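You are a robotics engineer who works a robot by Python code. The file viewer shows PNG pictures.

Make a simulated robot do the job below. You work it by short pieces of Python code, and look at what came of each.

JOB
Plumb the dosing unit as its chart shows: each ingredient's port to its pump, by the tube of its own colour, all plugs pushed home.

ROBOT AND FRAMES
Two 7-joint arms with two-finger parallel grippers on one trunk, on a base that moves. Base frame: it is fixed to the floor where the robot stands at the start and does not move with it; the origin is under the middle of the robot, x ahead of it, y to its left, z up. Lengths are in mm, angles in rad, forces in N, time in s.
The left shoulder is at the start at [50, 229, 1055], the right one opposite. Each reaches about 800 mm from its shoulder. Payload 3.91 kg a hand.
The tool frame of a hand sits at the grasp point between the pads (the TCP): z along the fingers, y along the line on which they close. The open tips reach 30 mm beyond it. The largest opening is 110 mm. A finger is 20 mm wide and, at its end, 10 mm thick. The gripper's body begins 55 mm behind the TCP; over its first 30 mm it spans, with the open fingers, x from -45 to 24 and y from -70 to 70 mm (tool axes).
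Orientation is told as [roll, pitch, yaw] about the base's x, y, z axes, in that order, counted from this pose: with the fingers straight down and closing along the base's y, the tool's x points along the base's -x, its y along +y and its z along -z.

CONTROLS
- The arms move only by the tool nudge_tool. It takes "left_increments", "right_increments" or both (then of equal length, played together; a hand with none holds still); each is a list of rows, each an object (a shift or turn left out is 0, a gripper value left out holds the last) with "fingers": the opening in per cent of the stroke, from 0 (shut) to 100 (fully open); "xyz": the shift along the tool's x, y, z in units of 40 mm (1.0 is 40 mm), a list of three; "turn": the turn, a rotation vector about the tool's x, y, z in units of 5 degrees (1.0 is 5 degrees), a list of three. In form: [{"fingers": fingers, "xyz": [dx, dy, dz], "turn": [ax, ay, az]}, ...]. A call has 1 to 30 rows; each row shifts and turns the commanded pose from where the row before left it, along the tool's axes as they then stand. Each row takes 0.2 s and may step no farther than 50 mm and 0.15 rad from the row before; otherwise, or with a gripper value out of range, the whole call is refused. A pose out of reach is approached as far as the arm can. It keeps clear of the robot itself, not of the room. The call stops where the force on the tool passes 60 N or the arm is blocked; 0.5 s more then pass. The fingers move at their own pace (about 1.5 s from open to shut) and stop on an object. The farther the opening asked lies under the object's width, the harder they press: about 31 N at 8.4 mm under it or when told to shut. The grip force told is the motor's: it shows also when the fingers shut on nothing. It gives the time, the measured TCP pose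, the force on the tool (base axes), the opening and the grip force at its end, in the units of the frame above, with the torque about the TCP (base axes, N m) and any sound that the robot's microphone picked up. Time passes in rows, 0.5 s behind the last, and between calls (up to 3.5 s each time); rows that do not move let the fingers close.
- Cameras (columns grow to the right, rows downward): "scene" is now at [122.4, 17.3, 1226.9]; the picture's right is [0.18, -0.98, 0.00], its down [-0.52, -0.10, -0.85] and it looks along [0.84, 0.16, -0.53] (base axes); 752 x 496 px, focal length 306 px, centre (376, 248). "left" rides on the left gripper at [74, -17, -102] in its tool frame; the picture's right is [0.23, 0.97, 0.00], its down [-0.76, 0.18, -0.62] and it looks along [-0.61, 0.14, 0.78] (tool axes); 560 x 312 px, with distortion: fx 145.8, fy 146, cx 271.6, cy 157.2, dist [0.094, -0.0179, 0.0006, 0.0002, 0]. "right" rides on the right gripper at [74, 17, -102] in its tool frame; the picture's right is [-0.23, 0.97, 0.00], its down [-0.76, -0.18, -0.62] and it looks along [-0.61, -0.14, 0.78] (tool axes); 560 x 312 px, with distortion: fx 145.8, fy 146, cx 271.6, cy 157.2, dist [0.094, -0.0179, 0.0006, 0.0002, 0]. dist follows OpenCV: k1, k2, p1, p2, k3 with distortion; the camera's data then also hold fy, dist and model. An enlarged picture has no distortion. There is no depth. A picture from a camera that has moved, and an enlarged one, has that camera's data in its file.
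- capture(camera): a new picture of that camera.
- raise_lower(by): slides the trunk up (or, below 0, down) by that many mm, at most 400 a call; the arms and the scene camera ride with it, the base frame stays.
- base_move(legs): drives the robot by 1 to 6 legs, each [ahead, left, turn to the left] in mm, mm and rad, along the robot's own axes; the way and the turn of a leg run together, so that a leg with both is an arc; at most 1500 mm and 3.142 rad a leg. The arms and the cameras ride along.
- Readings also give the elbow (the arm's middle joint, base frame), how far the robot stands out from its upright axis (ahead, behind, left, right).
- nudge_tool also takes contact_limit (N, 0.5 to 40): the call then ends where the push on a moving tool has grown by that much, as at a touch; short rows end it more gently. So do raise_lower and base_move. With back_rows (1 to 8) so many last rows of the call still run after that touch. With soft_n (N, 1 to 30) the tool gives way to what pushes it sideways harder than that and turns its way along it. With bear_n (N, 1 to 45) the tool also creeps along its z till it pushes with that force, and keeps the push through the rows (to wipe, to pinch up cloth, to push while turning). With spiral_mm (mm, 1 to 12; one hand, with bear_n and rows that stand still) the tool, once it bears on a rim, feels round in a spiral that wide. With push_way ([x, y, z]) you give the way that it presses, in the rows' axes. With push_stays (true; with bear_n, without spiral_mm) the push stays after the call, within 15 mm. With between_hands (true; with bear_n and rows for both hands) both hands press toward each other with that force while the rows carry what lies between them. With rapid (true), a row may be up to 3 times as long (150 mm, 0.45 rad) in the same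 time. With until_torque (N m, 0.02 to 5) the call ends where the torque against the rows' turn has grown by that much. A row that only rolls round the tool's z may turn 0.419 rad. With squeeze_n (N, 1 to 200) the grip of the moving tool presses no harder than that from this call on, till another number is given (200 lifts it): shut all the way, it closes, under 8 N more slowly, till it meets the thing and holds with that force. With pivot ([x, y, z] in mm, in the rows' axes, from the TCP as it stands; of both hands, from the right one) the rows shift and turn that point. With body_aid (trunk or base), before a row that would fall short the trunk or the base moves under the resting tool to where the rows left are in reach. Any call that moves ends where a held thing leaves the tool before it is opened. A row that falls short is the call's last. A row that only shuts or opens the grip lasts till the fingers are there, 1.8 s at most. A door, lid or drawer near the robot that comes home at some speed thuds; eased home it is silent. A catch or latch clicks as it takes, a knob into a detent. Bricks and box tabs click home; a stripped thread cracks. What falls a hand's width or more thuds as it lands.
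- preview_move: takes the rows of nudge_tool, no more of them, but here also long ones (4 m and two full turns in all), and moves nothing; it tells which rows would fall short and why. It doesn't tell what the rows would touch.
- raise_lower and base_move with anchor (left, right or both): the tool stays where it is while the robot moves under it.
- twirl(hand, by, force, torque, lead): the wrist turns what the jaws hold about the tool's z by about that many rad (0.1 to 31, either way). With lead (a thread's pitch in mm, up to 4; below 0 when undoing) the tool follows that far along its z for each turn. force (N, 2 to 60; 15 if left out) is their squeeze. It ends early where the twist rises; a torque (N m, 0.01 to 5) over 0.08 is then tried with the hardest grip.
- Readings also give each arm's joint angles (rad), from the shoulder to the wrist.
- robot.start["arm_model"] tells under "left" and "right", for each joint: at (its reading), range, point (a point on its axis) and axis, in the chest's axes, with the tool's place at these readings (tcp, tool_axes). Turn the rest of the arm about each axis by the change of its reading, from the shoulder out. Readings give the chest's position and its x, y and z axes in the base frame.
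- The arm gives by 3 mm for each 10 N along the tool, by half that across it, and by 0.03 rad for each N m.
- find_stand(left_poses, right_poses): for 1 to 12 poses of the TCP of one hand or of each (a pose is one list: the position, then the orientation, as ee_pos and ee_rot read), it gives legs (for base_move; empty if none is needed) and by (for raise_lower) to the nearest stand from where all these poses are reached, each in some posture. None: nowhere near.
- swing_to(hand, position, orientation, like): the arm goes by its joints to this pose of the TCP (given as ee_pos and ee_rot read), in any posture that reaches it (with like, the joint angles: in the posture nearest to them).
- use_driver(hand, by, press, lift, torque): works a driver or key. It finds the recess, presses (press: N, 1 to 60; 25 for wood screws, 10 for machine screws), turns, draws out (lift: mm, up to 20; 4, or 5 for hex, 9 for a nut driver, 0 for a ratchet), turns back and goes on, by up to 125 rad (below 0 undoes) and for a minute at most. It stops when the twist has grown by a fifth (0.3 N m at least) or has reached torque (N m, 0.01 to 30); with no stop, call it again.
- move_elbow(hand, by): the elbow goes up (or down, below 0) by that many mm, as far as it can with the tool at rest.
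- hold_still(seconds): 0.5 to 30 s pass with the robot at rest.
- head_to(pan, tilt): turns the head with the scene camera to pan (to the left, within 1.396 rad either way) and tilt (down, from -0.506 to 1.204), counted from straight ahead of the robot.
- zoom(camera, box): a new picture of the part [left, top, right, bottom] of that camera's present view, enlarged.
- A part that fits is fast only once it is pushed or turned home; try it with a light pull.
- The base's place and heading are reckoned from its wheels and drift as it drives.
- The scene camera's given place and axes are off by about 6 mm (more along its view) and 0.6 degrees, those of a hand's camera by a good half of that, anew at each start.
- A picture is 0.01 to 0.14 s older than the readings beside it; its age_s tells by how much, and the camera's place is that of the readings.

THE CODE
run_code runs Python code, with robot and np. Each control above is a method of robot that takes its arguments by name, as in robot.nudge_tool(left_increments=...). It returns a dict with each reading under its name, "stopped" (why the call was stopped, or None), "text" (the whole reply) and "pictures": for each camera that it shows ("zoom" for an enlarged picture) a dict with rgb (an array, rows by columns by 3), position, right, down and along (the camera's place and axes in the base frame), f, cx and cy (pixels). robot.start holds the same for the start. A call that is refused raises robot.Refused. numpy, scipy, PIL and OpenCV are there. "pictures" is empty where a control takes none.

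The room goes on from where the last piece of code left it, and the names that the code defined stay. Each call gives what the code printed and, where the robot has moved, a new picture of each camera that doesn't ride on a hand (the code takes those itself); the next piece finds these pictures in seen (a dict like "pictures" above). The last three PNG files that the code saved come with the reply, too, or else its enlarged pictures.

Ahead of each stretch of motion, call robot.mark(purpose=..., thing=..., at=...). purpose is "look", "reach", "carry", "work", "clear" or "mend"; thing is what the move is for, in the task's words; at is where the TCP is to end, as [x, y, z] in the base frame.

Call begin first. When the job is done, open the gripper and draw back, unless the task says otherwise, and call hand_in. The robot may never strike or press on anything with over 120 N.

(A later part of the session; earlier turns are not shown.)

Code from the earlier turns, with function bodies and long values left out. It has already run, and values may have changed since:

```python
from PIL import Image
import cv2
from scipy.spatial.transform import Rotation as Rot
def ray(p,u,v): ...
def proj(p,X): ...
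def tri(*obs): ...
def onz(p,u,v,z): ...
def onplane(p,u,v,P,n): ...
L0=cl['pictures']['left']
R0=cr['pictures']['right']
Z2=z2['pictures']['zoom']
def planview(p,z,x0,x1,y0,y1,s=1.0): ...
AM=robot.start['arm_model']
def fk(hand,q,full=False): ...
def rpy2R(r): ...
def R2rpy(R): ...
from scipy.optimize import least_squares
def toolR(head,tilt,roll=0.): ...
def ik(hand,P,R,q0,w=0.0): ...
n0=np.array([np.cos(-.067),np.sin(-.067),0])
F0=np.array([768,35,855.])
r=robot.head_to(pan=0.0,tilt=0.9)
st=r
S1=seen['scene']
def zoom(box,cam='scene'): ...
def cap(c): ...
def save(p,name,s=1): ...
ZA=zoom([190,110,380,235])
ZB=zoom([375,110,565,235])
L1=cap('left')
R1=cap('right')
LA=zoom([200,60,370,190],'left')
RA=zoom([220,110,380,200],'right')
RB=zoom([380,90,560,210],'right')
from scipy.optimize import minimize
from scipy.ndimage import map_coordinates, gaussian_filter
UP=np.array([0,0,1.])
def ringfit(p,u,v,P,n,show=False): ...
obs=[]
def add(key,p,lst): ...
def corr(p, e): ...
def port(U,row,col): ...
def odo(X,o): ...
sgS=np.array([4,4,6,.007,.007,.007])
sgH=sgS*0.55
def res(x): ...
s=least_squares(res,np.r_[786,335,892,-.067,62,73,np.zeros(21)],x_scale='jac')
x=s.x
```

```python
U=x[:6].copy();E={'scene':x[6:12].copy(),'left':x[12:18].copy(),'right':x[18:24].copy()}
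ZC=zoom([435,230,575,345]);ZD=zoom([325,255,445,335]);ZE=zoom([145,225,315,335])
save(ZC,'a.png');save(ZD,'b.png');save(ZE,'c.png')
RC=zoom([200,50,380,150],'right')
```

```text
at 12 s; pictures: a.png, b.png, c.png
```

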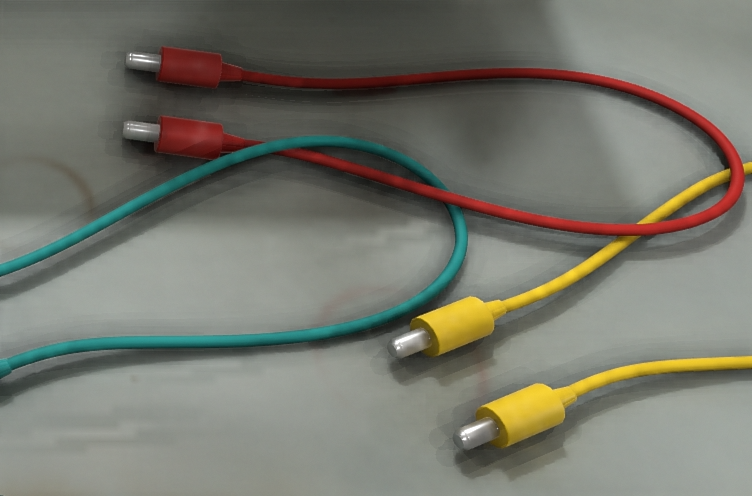

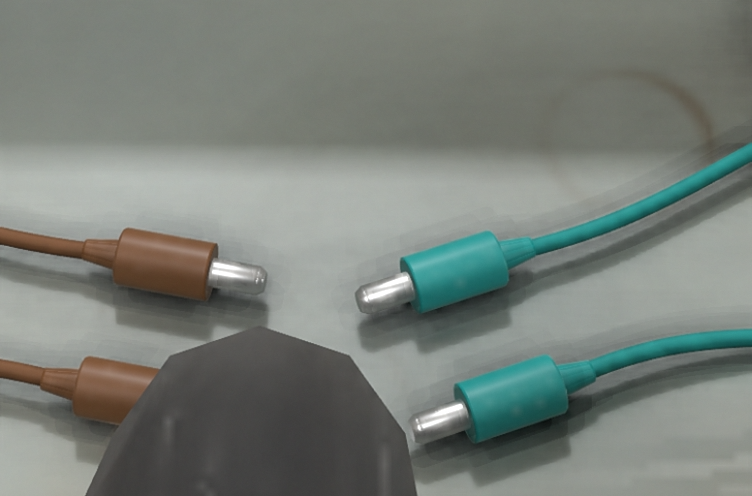

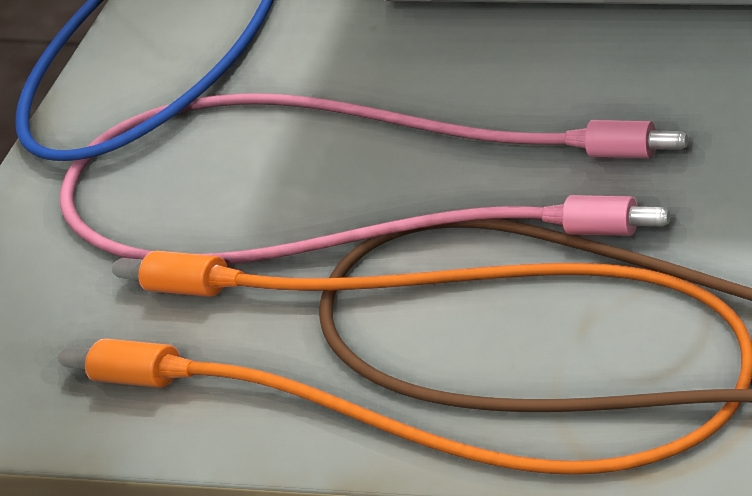

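```python
from scipy.spatial import ConvexHull
DIM=dict(L=26.,r=8.,pl=15.,pr=4.)
def axis_of(head,pitch=0.): return np.array([np.cos(head)*np.cos(pitch),np.sin(head)*np.cos(pitch),np.sin(pitch)])
_th=np.linspace(0,2*np.pi,48,endpoint=False)
def pproj(p,X):
    X=X-p['position'];z=X@p['along']
    if p.get('dist') is not None: return proj(p,X+p['position'])
    return np.stack([p['cx']+p['f']*(X@p['right'])/z,p['cy']+p['f']*(X@p['down'])/z],1)
def hull(p,C,a,rings):
    e1=np.cross(a,[0.01,0.02,1.]);e1/=np.linalg.norm(e1);e2=np.cross(a,e1)
    circ=np.cos(_th)[:,None]*e1+np.sin(_th)[:,None]*e2
    uv=pproj(p,np.vstack([C+a*s+circ*r for s,r in rings]))
    return cv2.convexHull(uv.astype(np.float32))[:,0].astype(float)
def parts(p,C,a,D=None):
    D=D or DIM
    return [hull(p,C,a,[(-D['L'],D['r']-.5),(-D['L']+.5,D['r']),(-.5,D['r']),(0,D['r']-.5)]),
            hull(p,C,a,[(0,D['pr']),(D['pl']-2,D['pr']),(D['pl'],D['pr']-1.2)]),
            hull(p,C,a,[(-D['L'],4.),(-D['L']-9,3.)])]
def resample(H,n):
    P=np.vstack([H,H[:1]]);d=np.r_[0,np.cumsum(np.linalg.norm(np.diff(P,axis=0),axis=1))]
    t=np.linspace(0,d[-1],n,endpoint=False)
    f=lambda t:np.stack([np.interp(t%d[-1],d,P[:,0]),np.interp(t%d[-1],d,P[:,1])],1)
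    Q=f(t);T=f(t+.5)-f(t-.5);T/=np.linalg.norm(T,axis=1,keepdims=True)+1e-9
    return Q,np.stack([T[:,1],-T[:,0]],1)
_cache={}
def lab(p,sg):
    k=(id(p['rgb']),sg)
    if k not in _cache:
        if len(_cache)>40:_cache.clear()
        l=cv2.cvtColor(np.ascontiguousarray(p['rgb']),cv2.COLOR_RGB2LAB).astype(np.float32);l[...,0]*=0.45
        _cache[k]=(cv2.GaussianBlur(l,(0,0),sg),p['rgb'])
    return _cache[k][0]
def score(p,C,a,sg,D=None,wpin=1.):
    H=parts(p,C,a,D);im=lab(p,sg);tot=0
    for j,(n,w) in enumerate(((90,1.),(44,wpin))):
        Q,N=resample(H[j],n)
        pts=np.stack([Q+N*sg,Q-N*sg]).astype(np.float32)
        V=cv2.remap(im,pts[...,0],pts[...,1],cv2.INTER_LINEAR,borderMode=cv2.BORDER_REPLICATE)
        g=np.linalg.norm(V[0]-V[1],axis=1)
        tot+=w*np.sum(np.sqrt(g+1))
    return tot
def fitplug(ps,C,head,pitch=0.,free=(0,1,3),sgs=(4,2,1.2),D=None):
    x0=np.r_[C,head*20,pitch*20];free=list(free)
    for sg in sgs:
        def f(y):
            x=x0.copy();x[free]=y
            return -sum(score(p,x[:3],axis_of(x[3]/20,x[4]/20),sg,D) for p in ps)
        y=x0[free];sim=np.vstack([y,y+np.eye(len(y))*sg*0.3])
        x0[free]=minimize(f,y,method='Nelder-Mead',options=dict(initial_simplex=sim,xatol=.02,fatol=.02)).x
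    return x0[:3],x0[3]/20,x0[4]/20
def draw(p,plugs,crop=True,sc=3,pad=25,extra=None):
    im=cv2.resize(np.ascontiguousarray(p['rgb']),None,fx=sc,fy=sc,interpolation=cv2.INTER_CUBIC);al=[]
    for C,h,pt in plugs:
        for H in parts(p,C,axis_of(h,pt)):
            cv2.polylines(im,[np.round(((H+.5)*sc-.5)*8).astype(np.int32)],True,(255,0,255),1,cv2.LINE_AA,3);al.append(H)
    if crop:
        al=np.vstack(al);a=np.maximum((al.min(0)-pad)*sc,0).astype(int);b=((al.max(0)+pad)*sc).astype(int);im=im[a[1]:b[1],a[0]:b[0]]
    return im
def sheet(ims,W=1500):
    rows=[];cur=[];w=0
    for im in ims:
        if w+im.shape[1]>W and cur: rows.append(cur);cur=[];w=0
        cur.append(im);w+=im.shape[1]
    rows.append(cur);W=max(sum(i.shape[1] for i in r) for r in rows)
    out=np.zeros((sum(max(i.shape[0] for i in r) for r in rows),W,3),np.uint8);y=0
    for r in rows:
        x=0
        for i in r: out[y:y+i.shape[0],x:x+i.shape[1]]=i;x+=i.shape[1]
        y+=max(i.shape[0] for i in r)
    return out
def init(p,tip,back,z):
    # tip: pin's end, back: the relief's end
    A=onz(p,*tip,z);B=onz(p,*back,z);d=(A-B)/np.linalg.norm(A-B)
    return (A+B)/2+d*10,np.arctan2(d[1],d[0])
cC,cD,cE=[corr(p,E['scene']) for p in (ZC,ZD,ZE)];cRC=corr(RC,E['right'])
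PL={};ims=[]
for n,p,tip,back in [('red_far',cC,(126,60),(243,74)),('red_near',cC,(124,130),(245,145)),('yel_far',cC,(393,350),(505,306)),('yel_near',cC,(458,440),(575,393)),
   ('teal_far',cD,(360,301),(534,247)),('teal_near',cD,(412,429),(593,371)),('brown_far',cD,(265,280),(84,248)),
   ('pink_far',cE,(688,141),(566,138)),('pink_near',cE,(668,217),(543,213)),('or_far',cE,(116,267),(238,278)),('or_near',cE,(62,357),(188,368))]:
    C,h=init(p,tip,back,863);PL[n]=fitplug([p],C,h);ims.append(draw(p,[PL[n]],sc=2))
    if n[:3] in('red','yel','tea'):
        q=fitplug([p,cRC],*PL[n],free=(0,1,2,3,4));print('   two views',q);ims.append(draw(cRC,[q],sc=3))
    print(n,PL[n])
save(sheet(ims),'a.png')
```

```text
two views (array([725.3442, 185.3664, 856.6899]), np.float64(1.2699495735659259), np.float64(-0.09619146803226888))
red_far (array([720.436 , 187.7942, 863.    ]), np.float64(1.3497920478696233), np.float64(0.0))
   two views (array([686.2923, 194.6439, 857.8826]), np.float64(1.254588548925114), np.float64(-0.11724134990697274))
red_near (array([682.7146, 196.4614, 863.    ]), np.float64(1.3374501875339626), np.float64(0.0))
   two views (array([585.443 , 112.1706, 858.4435]), np.float64(1.9319355193584122), np.float64(0.1470640873418652))
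yel_far (array([583.4461, 113.7203, 863.    ]), np.float64(1.893088998521857), np.float64(0.0))
   two views (array([547.5502, 100.9941, 860.4779]), np.float64(1.9189386066428156), np.float64(0.15017439272141964))
yel_near (array([545.8212, 104.339 , 863.    ]), np.float64(1.8922536545599944), np.float64(0.0))
   two views (array([608.6347, 320.5878, 860.3254]), np.float64(1.889092069082367), np.float64(0.06612929973933393))
teal_far (array([607.1763, 320.7944, 863.    ]), np.float64(1.8579546887409488), np.float64(0.0))
   two views (array([571.3482, 309.5176, 859.4763]), np.float64(1.8590989938035136), np.float64(0.015031450699136995))
teal_near (array([569.6984, 309.9837, 863.    ]), np.float64(1.8551086499144738), np.float64(0.0))
brown_far (array([613.5722, 373.7492, 863.    ]), np.float64(-1.860932793757917), np.float64(0.0))
pink_far (array([711.9765, 494.7955, 863.    ]), np.float64(-1.6613408050578589), np.float64(0.0))
pink_near (array([673.7017, 498.0715, 863.    ]), np.float64(-1.659157399700684), np.float64(0.0))
or_far (array([658.4009, 682.415 , 863.    ]), np.float64(1.4143059030884795), np.float64(0.0))
or_near (array([620.0965, 688.5096, 863.    ]), np.float64(1.4049721536728599), np.float64(0.0))
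at 12 s; pictures: a.png
```

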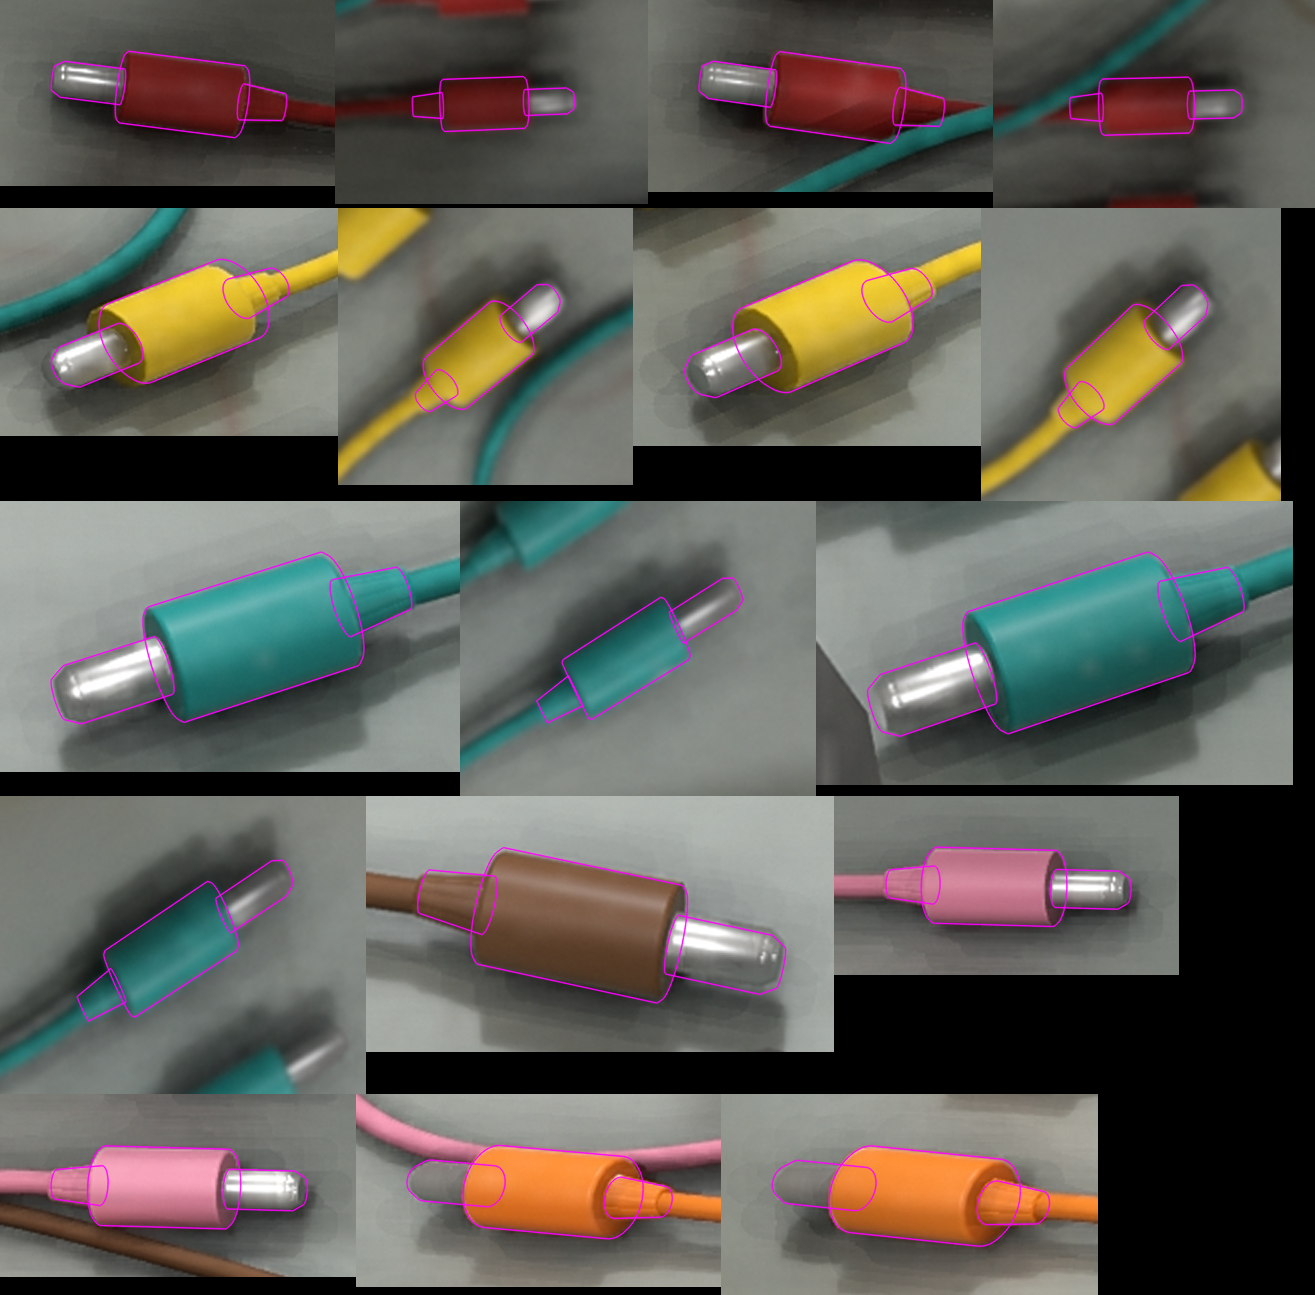

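```python
nF=np.array([np.cos(U[3]),np.sin(U[3]),0]);PF=U[:3].copy()
cA,cB=corr(ZA,E['scene']),corr(ZB,E['scene'])
print('unit bottom',onplane(cA,175,452,PF,nF),onplane(cA,600,456,PF,nF),onplane(cB,580,464,PF,nF))
print('unit top',onplane(cA,28,196,PF,nF),onplane(cB,726,210,PF,nF))
ZT=851.5
LB=corr(zoom([225,10,365,100],'left'),E['left']);LC=corr(zoom([270,125,340,185],'left'),E['left'])
ims=[]
for n in ('pink_far','pink_near','or_far','or_near'):
    q=fitplug([cE],PL[n][0]+[2,1,-3.5],PL[n][1]);q=fitplug([cE,LB],*q,free=(0,1,2,3,4));print(n,q);ims+=[draw(cE,[q],sc=2),draw(LB,[q])]
save(sheet(ims),'a.png');save(LC,'b.png',2)

from scipy.interpolate import PchipInterpolator
_C=toolR(0,0)
def htr(R):
    h,ro,ti=Rot.from_matrix(R@_C.T).as_euler('ZXY');return np.array([h,-ti,ro])
assert np.allclose(htr(toolR(.3,.5,.2)),[.3,.5,.2])
def upd(r):
    global st
    st=r;return r
def pose(hand): return np.array(st[hand+'_ee_pos'],float),rpy2R(st[hand+'_ee_rot'])
def wrapto(a,ref): return ref+(a-ref+np.pi)%(2*np.pi)-np.pi
def path(hand,wps,v=40.,w=0.125,n=None,start=None,ease=True):
    # wps: list of (P,(head,tilt,roll)); headings are taken the short way from the one before
    P0,R0=start or pose(hand);K=[np.r_[P0,htr(R0)]]
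    for P,a in wps:
        a=np.array(list(a)+[0]*(3-len(a)),float);a[0]=wrapto(a[0],K[-1][3]);K.append(np.r_[P,a])
    K=np.array(K);d=np.diff(K,axis=0)
    c=np.maximum(np.maximum(np.linalg.norm(d[:,:3],axis=1)/v,np.linalg.norm(d[:,3:],axis=1)/w),1e-3)
    f=PchipInterpolator(np.r_[0,np.cumsum(c)],K,axis=0)
    tt=np.linspace(0,c.sum(),600);Q=f(tt);dq=np.diff(Q,axis=0)
    s=np.r_[0,np.cumsum(np.maximum(np.maximum(np.linalg.norm(dq[:,:3],axis=1)/v,np.linalg.norm(dq[:,3:],axis=1)/w),1e-9))]
    N=n or max(1,int(np.ceil(s[-1]))+(2 if ease and s[-1]>1.5 else 0))
    wt=np.ones(N)
    if ease and N>=4: wt[0]=.45;wt[-1]=.3;wt[-2]=.7
    u=np.cumsum(wt)/wt.sum()*s[-1]
    return [(k[:3],toolR(*k[3:])) for k in f(np.interp(u,s,tt))]
def torows(hand,poses,fingers=None,start=None):
    P,R=start or pose(hand);rows=[]
    for i,(P1,R1) in enumerate(poses):
        row=dict(xyz=[float(t) for t in R.T@(P1-P)/40],turn=[float(t) for t in np.degrees(Rot.from_matrix(R.T@R1).as_rotvec())/5])
        if fingers is not None and i in fingers: row['fingers']=fingers[i]
        rows.append(row);P,R=P1,R1
    return rows
def show(r,hand):
    P,R=pose(hand)
    print('stopped:',r['stopped'],'| t',r['time_s'],hand,P,'htr',htr(R).round(3),'F',r[hand+'_wrist_force'],'gap',r[hand+'_finger_gap'],'grip',r[hand+'_grasp_force'])
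    print('   q',r[hand+'_joint angles'],'elbow',r[hand+'_elbow'],'chest',r['chest position'])
    for l in r['text'].split('\n'):
        if ':' not in l or not l.startswith(('time_s','left_','right_','trunk','robot x','stands','chest','head pan','stops so','stopped')): print('   >',l)
def run(hand,rows,**kw):
    for i in range(0,len(rows),30):
        r=upd(robot.nudge_tool(**{hand+'_increments':rows[i:i+30]},**kw))
        if r['stopped']: break
    show(r,hand);return r
def prev(hand,rows):
    r=robot.preview_move(**{hand+'_increments':rows[:30]});print(len(rows),'rows:',r['text']);return r
def graspP(C,head,tilt,back=17.,clear=0.5):
    R=toolR(head,tilt);K=np.array([C[0],C[1],ZT+clear])-axis_of(head)*back
    return K-R@np.array([-10,0,30.])
T45=np.radians(45)
q=fitplug([cE],np.r_[PL['pink_far'][0][:2]+[2,1],ZT+8],PL['pink_far'][1]);print(q)
G=graspP(q[0],q[1],T45);print(G)
ps=path('left',[(G+[-25,45,170],(q[1]-0.45,T45*0.75)),(G+[0,0,55],(q[1],T45))])
rows=torows('left',ps,{0:26})
prev('left',rows+torows('left',path('left',[(G,(q[1],T45))],start=ps[-1]),start=ps[-1]));
```

```text
unit bottom [803.5994 623.9908 857.571 ] [787.8613 404.801  858.2698] [761.7933  41.7419 858.4512]
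unit top [ 803.9037  628.2294 1013.4837] [ 761.6277   39.4358 1013.1179]
pink_far (array([714.0495, 495.695 , 860.3353]), np.float64(-1.688580316451111), np.float64(0.04105128687490746))
pink_near (array([675.1064, 499.2375, 861.1168]), np.float64(-1.7055679610585024), np.float64(0.08138980799111824))
or_far (array([660.2596, 684.6496, 860.0278]), np.float64(1.4103298368754502), np.float64(-0.01968514864106241))
or_near (array([621.5629, 690.7154, 860.0026]), np.float64(1.406824587361255), np.float64(-0.031582065788299106))
(array([714.6766, 495.8566, 859.5   ]), np.float64(-1.663930392492778), np.float64(0.0))
[717.5728 526.8637 880.2843]
18 rows: every row is in reach
at 12 s; pictures: scene, a.png, b.png
```

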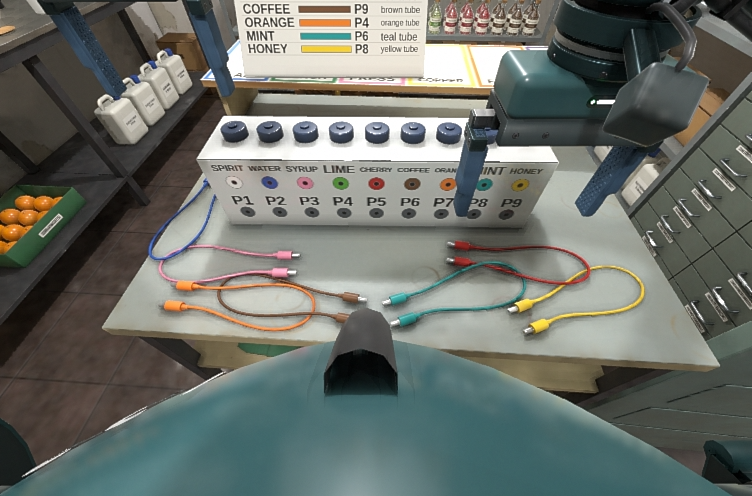

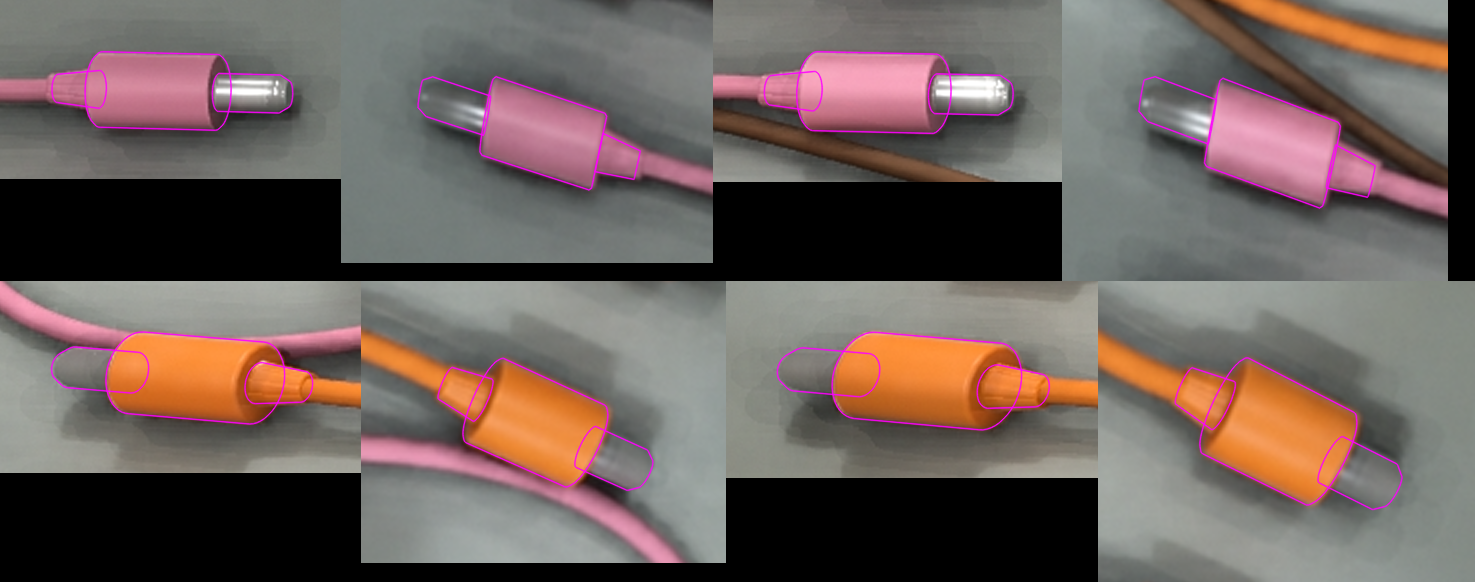

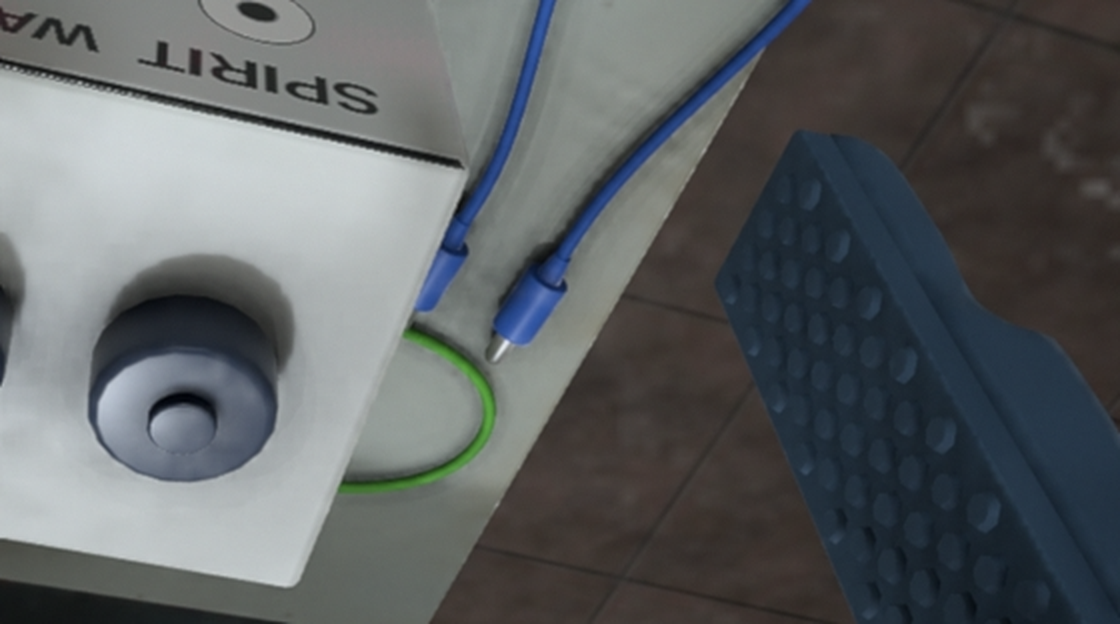

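```python
robot.mark(purpose='reach',thing='pink tube, first plug',at=[float(t) for t in G])
r=run('left',rows)
print('aim',ps[-1][0],htr(ps[-1][1]))
def camnow(cam):
    return corr(cap(cam),E[cam])
def zoomat(cam,X,half=40.,raw=False):
    p=camnow(cam);X=np.array(X,float)
    uv=proj(p,X);dist=(X-p['position'])@p['along'];hp=half*p['f']/dist
    H,W=p['rgb'].shape[:2];hp=max(hp,H/12);hw=hp*W/H
    u=np.clip(uv[0],hw,W-hw);v=np.clip(uv[1],hp,H-hp)
    z=zoom([int(round(t)) for t in (u-hw,v-hp,u+hw,v+hp)],cam)
    return z if raw else corr(z,E[cam])
pk=q
zl=zoomat('left',pk[0],45);zs=zoomat('scene',pk[0],45)
q1=fitplug([zl],*pk,sgs=(6,3,1.5));print(q1)
q2=fitplug([zl,zs],*q1,free=(0,1,2,3,4));print(q2)
Lf=cap('left')
save(sheet([draw(zl,[q2],crop=False,sc=2),draw(zs,[q2],sc=2),Lf['rgb']]),'a.png')
```

```text
stopped: None | t 16.1 left [719.4 526.6 933. ] htr [-1.662  0.781  0.   ] F [0.0, -0.2, 0.5] gap 28.6 grip 0.0
   q [1.511, 1.035, -1.827, 1.705, -0.852, 0.906, -1.312] elbow [506.1, 836.5, 1158.5] chest [256.3, 365.4, 1174.5]
   > left joints allow a turn about the tool's z of: [1.745, -4.712]
aim [717.5728 526.8637 935.2843] [-1.6639  0.7854  0.    ]
(array([715.8177, 493.544 , 859.5   ]), np.float64(-1.6600841095097567), np.float64(0.0))
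(array([715.6776, 493.1729, 857.9362]), np.float64(-1.6589510278759605), np.float64(-0.004481776452021259))
at 16 s; pictures: scene, a.png
```

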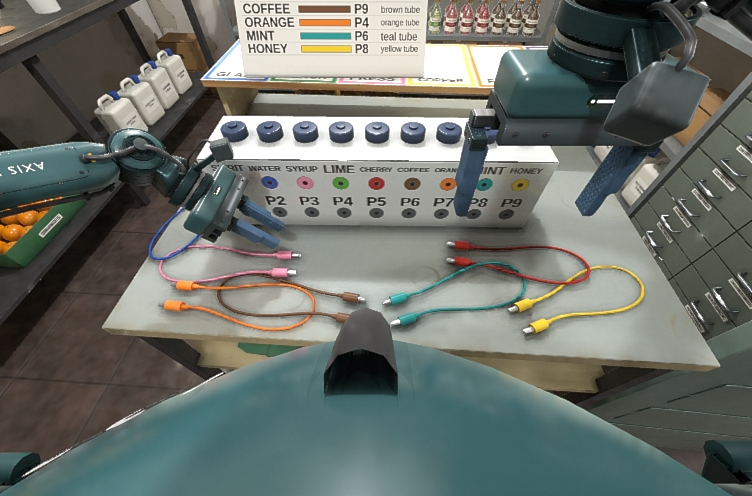

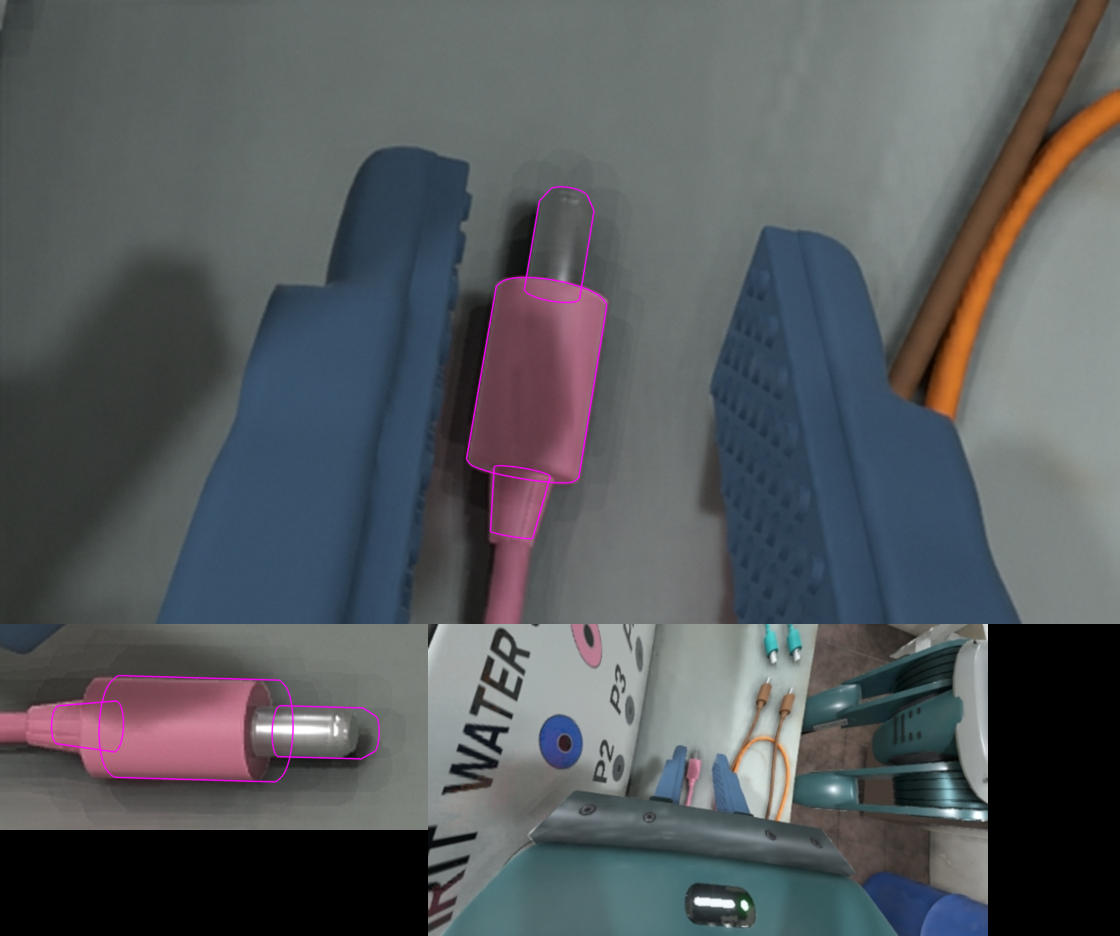

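```python
def uncorr(p,e):
    C2=np.stack([p['right'],p['down'],p['along']],1);C=C2@Rot.from_rotvec(e[3:]).as_matrix().T
    q=dict(p);q['position']=p['position']-C@e[:3];q['right'],q['down'],q['along']=C.T;return q
P,R=pose('left')
print('cam in tool',R.T@(Lf['position']-P),R.T@Lf['along'],R.T@Lf['right'])
zraw=uncorr(zl,E['left'])
for K in ([10,14.3,30],[-10,14.3,30],[10,-14.3,30]):
    print(K,proj(zraw,P+R@K)*2,proj(zl,P+R@K)*2)
def addrings(key,cam,lst,half=22,verbose=True):
    ims=[]
    for row,col in lst:
        X=port(U,row,col);z=zoomat(cam,X,half,raw=True);c=corr(z,E[cam]);uv0=proj(c,X)
        uv=ringfit(c,*uv0,PF,nF);obs.append((key,z,row,col,*uv))
        if verbose: print(key,row,col,'off',(onplane(c,*uv,PF,nF)-X).round(2))
        im=z['rgb'].copy();cv2.drawMarker(im,tuple(int(round(t)) for t in uv),(255,0,255),0,9,1);ims.append(im)
    return ims
ims=addrings('L2','left',[(1,2),(0,2),(0,3),(1,3)],half=14)
save(sheet(ims,1200),'a.png')
```

```text
cam in tool [  74.7622  -18.2313 -102.7417] [-0.6076  0.1412  0.7816] [0.2275 0.9738 0.0009]
[10, 14.3, 30] [758.6364 228.822 ] [750.0386 231.3107]
[-10, 14.3, 30] [705.4394 385.2111] [697.0985 389.5267]
[10, -14.3, 30] [486.3472 170.5801] [473.6724 172.7502]
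L2 1 2 off [-0.11 -1.57  2.39]
L2 0 2 off [-0.12 -1.61  4.56]
L2 0 3 off [0.   0.07 4.47]
L2 1 3 off [-0.01 -0.08  2.29]
at 16 s; pictures: a.png
```

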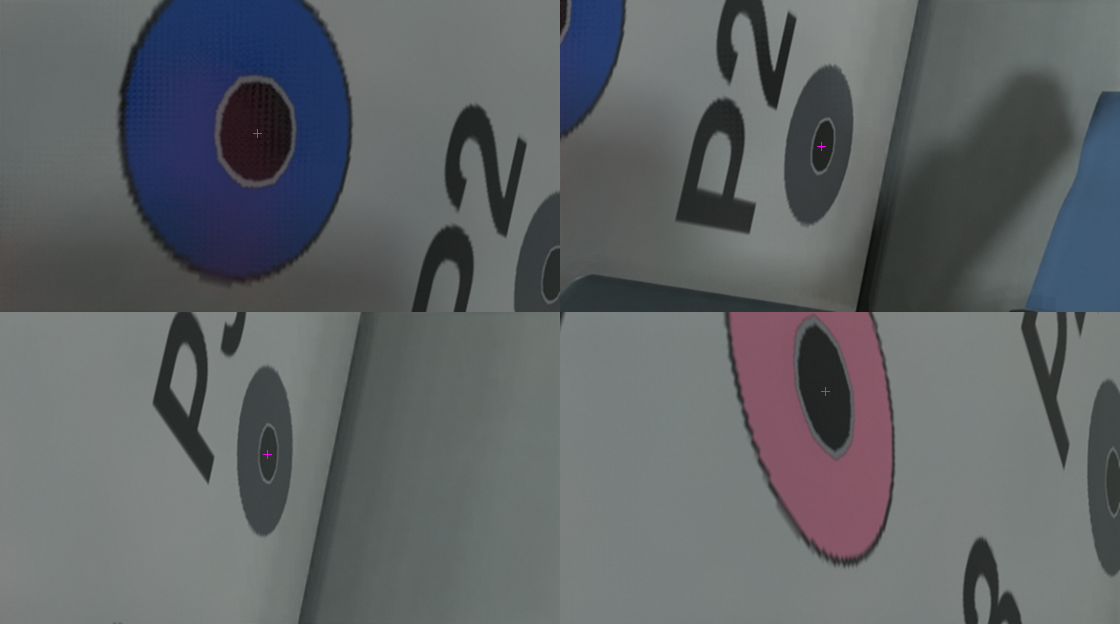

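```python
def Cm(p):
    C=np.stack([p['right'],p['down'],p['along']],1);u,_,vt=np.linalg.svd(C);return u@vt
for h,p in (('left',L0),('right',R0)):
    T=np.array(AM[h]['tool_axes']).T;P=np.array(AM[h]['tcp'])+[0,0,1055]
    print(h,p['position'],T.T@(p['position']-P),'\n',(T.T@Cm(p)).T)
for h in ('left','right'):
    rr=robot.capture(camera=h);p=rr['pictures'][h]
    print(h,p['position'],[ (k,rr[k]) for k in rr if k.endswith('ee_pos')])
    Pc,Tc=fk(h,st[h+'_joint angles']);A=np.array(st['chest axes']).T
    P=np.array(st['chest position'])+A@Pc;T=A@Tc
    print('  fk',P,'read',st[h+'_ee_pos'],'cam in fk tool',T.T@(p['position']-P),'\n',(T.T@Cm(p)).T)
print(cap('scene')['position'],S1['position'],R1['position'],L1['position'])
```

```text
left [ 376.4  201.1 1171.5] [  73.1843  -17.7975 -101.8293] 
 [[ 0.2283  0.9736  0.001 ]
 [-0.7614  0.1792 -0.623 ]
 [-0.6068  0.1415  0.7822]]
right [ 245.9 -129.2 1117.1] [  74.9   16.6 -101.5] 
 [[-0.2263  0.9741 -0.0006]
 [-0.7626 -0.1775 -0.6221]
 [-0.6061 -0.1403  0.783 ]]
left [ 739.3  544.1 1058.6] []
  fk [719.2802 527.5639 933.8811] read [719.4, 526.6, 933.0] cam in fk tool [  74.8408  -18.5449 -101.4101] 
 [[ 0.2265  0.974  -0.0008]
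 [-0.7611  0.1765 -0.6242]
 [-0.6078  0.142   0.7813]]
right [ 495.7  224.  1236.3] []
  fk [ 568.7962  202.7272 1135.3285] read [569.9, 203.5, 1136.3] cam in fk tool [  74.1115   17.3603 -100.9799] 
 [[-0.2279  0.9737  0.0004]
 [-0.7615 -0.178  -0.6232]
 [-0.6067 -0.1424  0.7821]]
[ 364.7  359.4 1316.3] [ 364.7  359.4 1316.5] [ 495.6  224.  1236.3] [ 642.3  545.7 1291.9]
at 16 s; pictures: none, as the robot has not moved
```

```python
def _on(M):
    u,_,vt=np.linalg.svd(np.array(M).T);return u@vt
CN={'left':_on([[0.2274,0.9738,0],[-0.7615,0.1779,-0.6232],[-0.6069,0.1417,0.7821]]),'right':_on([[-0.2274,0.9738,0],[-0.7615,-0.1779,-0.6232],[-0.6069,-0.1417,0.7821]])}
PN={'left':np.array([74.,-17.3,-101.7]),'right':np.array([74.,17.3,-101.7])}
def toolof(hand,p):
    R=Cm(p)@CN[hand].T;return np.array(p['position'])-R@PN[hand],R
def pose(hand): return toolof(hand,cap(hand))
print(pose('left'),htr(pose('left')[1]))
tips=[] # cam, raw picture, gap, sx, sy, u, v
LCr=uncorr(LC,E['left'])
tips+=[('left',zraw,28.6,1,1,765/2-.25,227/2-.25),('left',zraw,28.6,-1,1,711/2-.25,390/2-.25),('left',zraw,28.6,1,-1,468/2-.25,162/2-.25),
       ('left',LCr,110,1,1,801/2-.25,130/2-.25),('left',LCr,110,-1,1,716/2-.25,287/2-.25),('left',LA,110,1,-1,110,123)]
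P,R=pose('right');ims=[];RT=[]
for sy in (1,-1):
    z=zoomat('right',P+R@[0,55*sy,30],16,raw=True);RT.append(z);im=cv2.resize(z['rgb'],None,fx=2,fy=2,interpolation=cv2.INTER_CUBIC)
    for sx in (1,-1):
        uv=proj(z,P+R@[10*sx,55*sy,30])*2+.5;print(sx,sy,uv);cv2.drawMarker(im,tuple(int(round(t)) for t in uv),(255,0,255),0,9,1)
    ims.append(im)
save(ims[0],'a.png');save(ims[1],'b.png')
```

```text
(array([720.4175, 526.8131, 934.2505]), array([[-0.0644, -0.9959, -0.0631],
       [-0.708 ,  0.0902, -0.7005],
       [ 0.7033, -0.0004, -0.7109]])) [-1.6611  0.78    0.0004]
1 1 [554.8659 247.0811]
-1 1 [554.7372 470.7685]
1 -1 [503.8987 256.8421]
-1 -1 [600.4833 437.6968]
at 16 s; pictures: a.png, b.png
```

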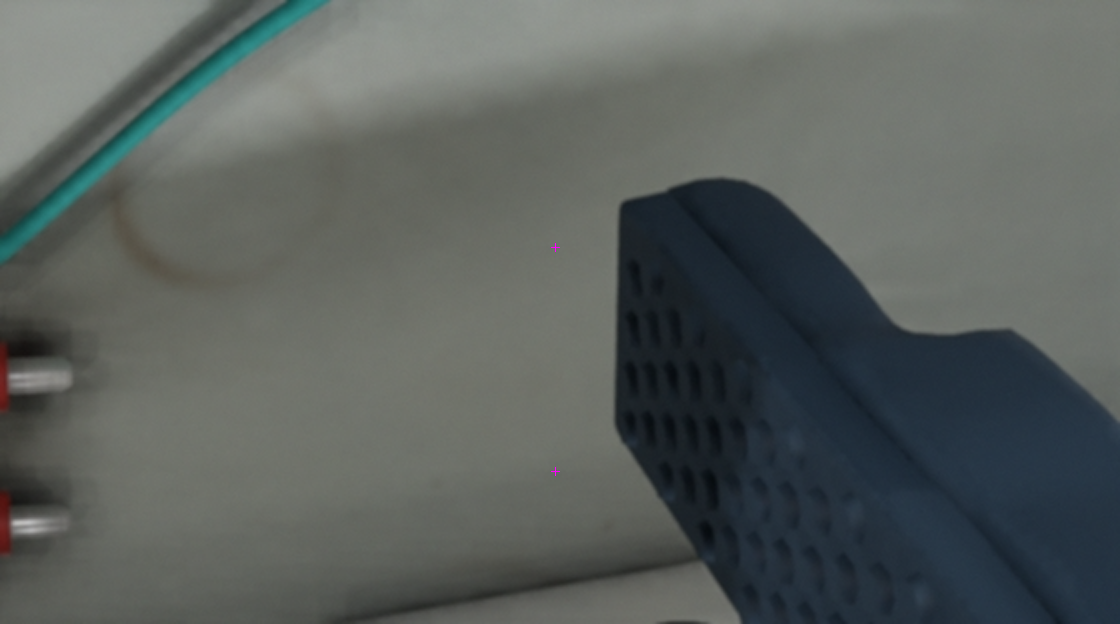

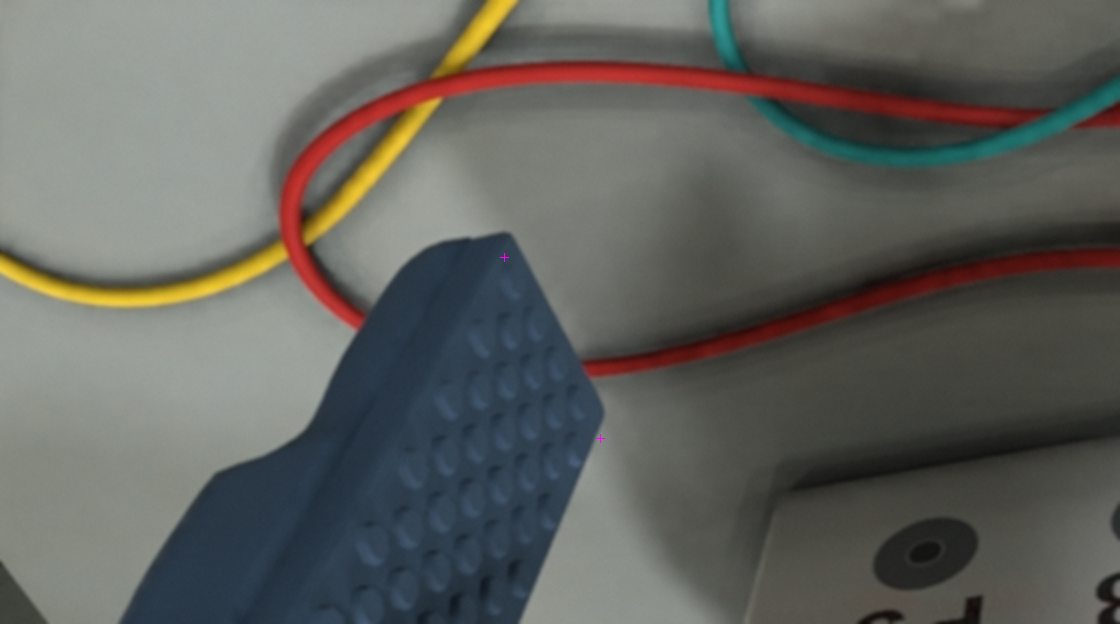

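```python
h2=lambda u,v:(u/2-.25,v/2-.25)
tips+=[('right',RT[0],110,1,1,*h2(621,202)),('right',RT[0],110,-1,1,*h2(615,429)),('right',RT[1],110,1,-1,*h2(510,232)),('right',RT[1],110,-1,-1,*h2(605,414))]
BX=np.r_[U,E['scene'],E['left'],E['right'],x[24:27],0,0,0]
extra=[]  # further residual functions of (U,E)
def bundle(verbose=True):
    global U,E,BX,nF,PF,TIP
    keys=sorted({o[0] for o in obs})
    def res(x,rep=False):
        U=x[:6];Ex={'S':x[6:12],'L':x[12:18],'R':x[18:24]};o=x[24:27];d=x[27:30];nu=x[30:].reshape(-1,6);out=[];cc={}
        for key,p,row,col,u,v in obs:
            X=port(U,row,col)
            if key=='S0': X=odo(X,o)
            c=corr(p,Ex[key[0]]+nu[keys.index(key)]);dist=(X-c['position'])@c['along']
            sg=np.hypot(0.4,0.12*p['f']/dist)
            out+=list((pproj(c,X[None])[0]-[u,v])/sg)
        n1=len(out)
        for cam,p,gap,sx,sy,u,v in tips:
            P,R=toolof(cam,p);X=P+R@[sx*(10+d[0]),sy*(gap/2+d[1]),30+d[2]]
            out+=list((pproj(corr(p,Ex[cam[0].upper()]),X[None])[0]-[u,v])/(0.25*p['f']/150))
        if rep: print('rings rms',np.sqrt(np.mean(np.square(out[:n1]))),'tips',np.round(out[n1:],1))
        for f in extra: out+=list(f(U,Ex))
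        return np.r_[out,Ex['S']/sgS,Ex['L']/sgH,Ex['R']/sgH,o/[8,8,.01],d/[.4,.5,.7],(nu/[.3,.3,.3,.0005,.0005,.0005]).ravel()]
    s=least_squares(res,np.r_[BX[:30],np.zeros(6*len(keys))],x_scale='jac',max_nfev=15)
    BX=s.x;U=BX[:6].copy();E={'scene':BX[6:12].copy(),'left':BX[12:18].copy(),'right':BX[18:24].copy()};TIP=BX[27:30]
    nF=np.array([np.cos(U[3]),np.sin(U[3]),0]);PF=U[:3].copy()
    if verbose:
        res(BX,True);print('U',U,'+-',np.sqrt(np.diag(np.linalg.inv(s.jac.T@s.jac)))[:6]);print(E,'tip',TIP)
        for k,n in zip(keys,BX[30:].reshape(-1,6)): print('  ',k,n[:3].round(2),(n[3:]*1000).round(2))
bundle()
zl=zoomat('left',pk[0],45);zs=zoomat('scene',pk[0],45)
q1=fitplug([zl],*pk,sgs=(6,3,1.5),free=(0,1,2,3));print(q1)
q3=fitplug([zs],*pk,sgs=(6,3,1.5),free=(0,1,2,3));print(q3)
q2=fitplug([zl,zs],*q1,free=(0,1,2,3,4));print(q2)
save(sheet([draw(zl,[q2],sc=2),draw(zs,[q2],sc=2)]),'a.png')
```

```text
rings rms 0.2450898130075792 tips [ 0.2 -0.6 -0.  -2.1  0.9  0.2 -0.   0.1 -0.3  0.4 -1.1  1.2 -0.2 -0.8  0.2  0.4 -0.6 -0.4  0.7  0.2]
U [785.1585 331.8758 890.8984  -0.073   63.0573  73.1394] +- [0.3709 0.3105 0.6422 0.0013 0.0855 0.1706]
{'scene': array([ 3.1298,  0.7259, -2.1693, -0.0021,  0.0016,  0.003 ]), 'left': array([-0.2658,  0.1859,  3.1988, -0.0002, -0.0003,  0.0007]), 'right': array([-2.108 ,  1.595 ,  3.71  , -0.0068, -0.0032,  0.0035])} tip [-0.1636  0.6451 -0.9016]
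   L1 [-0.05 -0.02 -0.03] [ 0.03 -0.12  0.1 ]
   L2 [0.2  0.22 0.09] [-0.14  0.18  0.  ]
   R1 [-0.05  0.25  0.12] [-0.2  -0.07  0.09]
   S0 [-0.    0.04  0.02] [-0.09  0.01 -0.03]
   S1 [ 0.02 -0.04 -0.03] [ 0.08 -0.    0.05]
(array([716.8663, 494.1561, 857.1791]), np.float64(-1.6587684558613158), np.float64(0.0))
(array([753.6653, 511.9393, 808.7872]), np.float64(-1.6976729634584262), np.float64(0.0))
(array([716.799 , 494.3012, 856.781 ]), np.float64(-1.6586354769395204), np.float64(-0.0026353801606382914))
at 16 s; pictures: a.png
```

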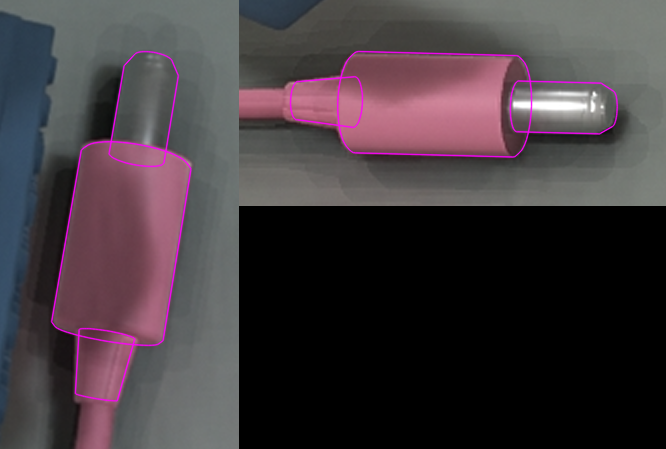

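```python
ZT=849.0;pk=q2
G=graspP(pk[0],pk[1],T45,clear=-2.0)
ps=path('left',[(G+[0,0,22],(pk[1],T45)),(G+[0,0,5],(pk[1],T45))],v=12,ease=False)
ps+=path('left',[(G,(pk[1],T45))],v=1.3,start=ps[-1],ease=False)
r=run('left',torows('left',ps),contact_limit=3)
P,R=pose('left');print(P,htr(R),'corner',P+R@[-10,0,30],'aim',G)
zl=zoomat('left',pk[0],35);zs=zoomat('scene',pk[0],45)
save(sheet([draw(zl,[pk],crop=False,sc=1),draw(zs,[pk],crop=False,sc=1)]),'a.png')
```

```text
stopped: stopped in row 9 (left hand): the force on the tool changed by as much as was asked; the commanded pose now lies on the row's line, as far along as the tool got | t 19.6 left [719.7401 524.7341 878.7023] htr [-1.662  0.788  0.001] F [-0.2, 0.4, 0.4] gap 28.6 grip 0.0
   q [1.415, 0.983, -1.871, 1.63, -0.812, 0.824, -1.438] elbow [514.2, 827.3, 1136.8] chest [256.6, 364.7, 1171.8]
   > left joints allow a turn about the tool's z of: [1.745, -4.887]
[719.7401 524.7341 878.7023] [-1.6624  0.7881  0.0007] corner [718.4603 510.5732 850.4565] aim [719.531  525.3233 875.2843]
at 20 s; pictures: scene, a.png
```

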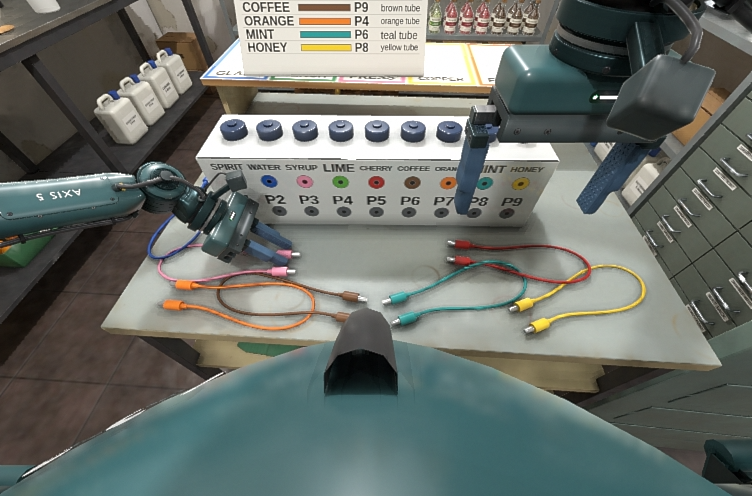

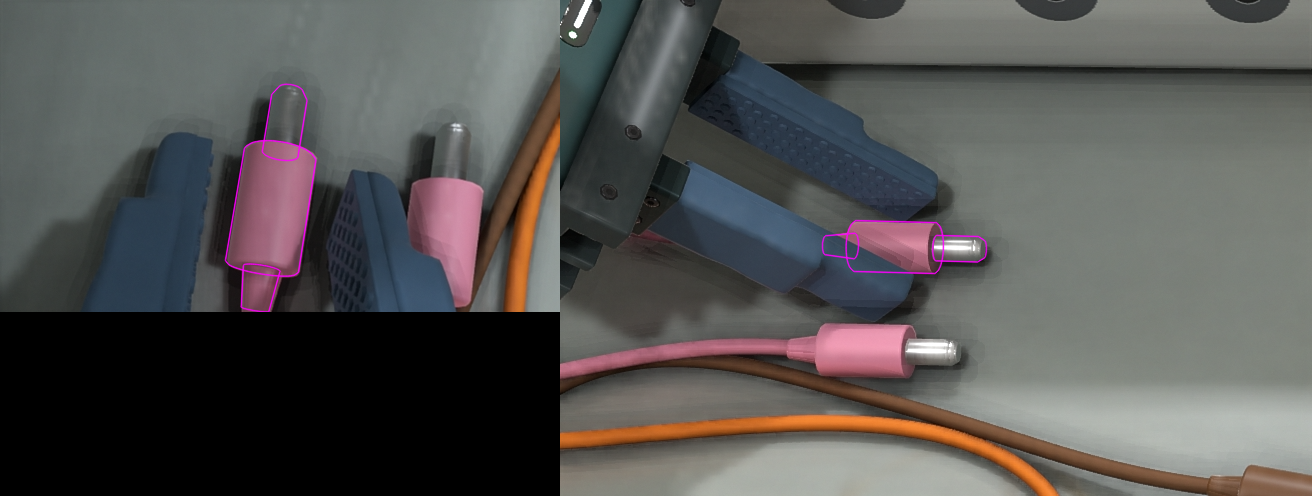

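```python
ZT=850.3
r=run('left',[dict(fingers=0)])
def inhand(hand,q):
    P,R=pose(hand);return R.T@(q[0]-P),R.T@axis_of(q[1],q[2])
def frommodel(hand,ih):
    P,R=pose(hand);a=R@ih[1];return P+R@ih[0],np.arctan2(a[1],a[0]),np.arcsin(a[2])
zl=zoomat('left',pk[0],30);zs=zoomat('scene',pk[0],45)
q=fitplug([zl],*pk,sgs=(6,3,1.5));print(q)
IH=inhand('left',q);print(IH)
save(sheet([draw(zl,[q],crop=False,sc=1),draw(zs,[q],crop=False,sc=1)]),'a.png')
```

```text
stopped: None | t 20.1 left [720.1636 525.934  878.4288] htr [-1.663  0.789  0.   ] F [-0.4, 0.5, 0.1] gap 14.5 grip 30.9
   q [1.415, 0.981, -1.869, 1.625, -0.81, 0.826, -1.44] elbow [513.7, 825.1, 1137.8] chest [256.6, 364.7, 1171.8]
   > left joints allow a turn about the tool's z of: [1.745, -4.887]
(array([716.6189, 495.813 , 856.781 ]), np.float64(-1.556858285502765), np.float64(-0.0026353801606382914))
(array([ 5.9986,  0.7682, 36.7681]), array([ 0.6987, -0.1057,  0.7076]))
at 20 s; pictures: scene, a.png
```

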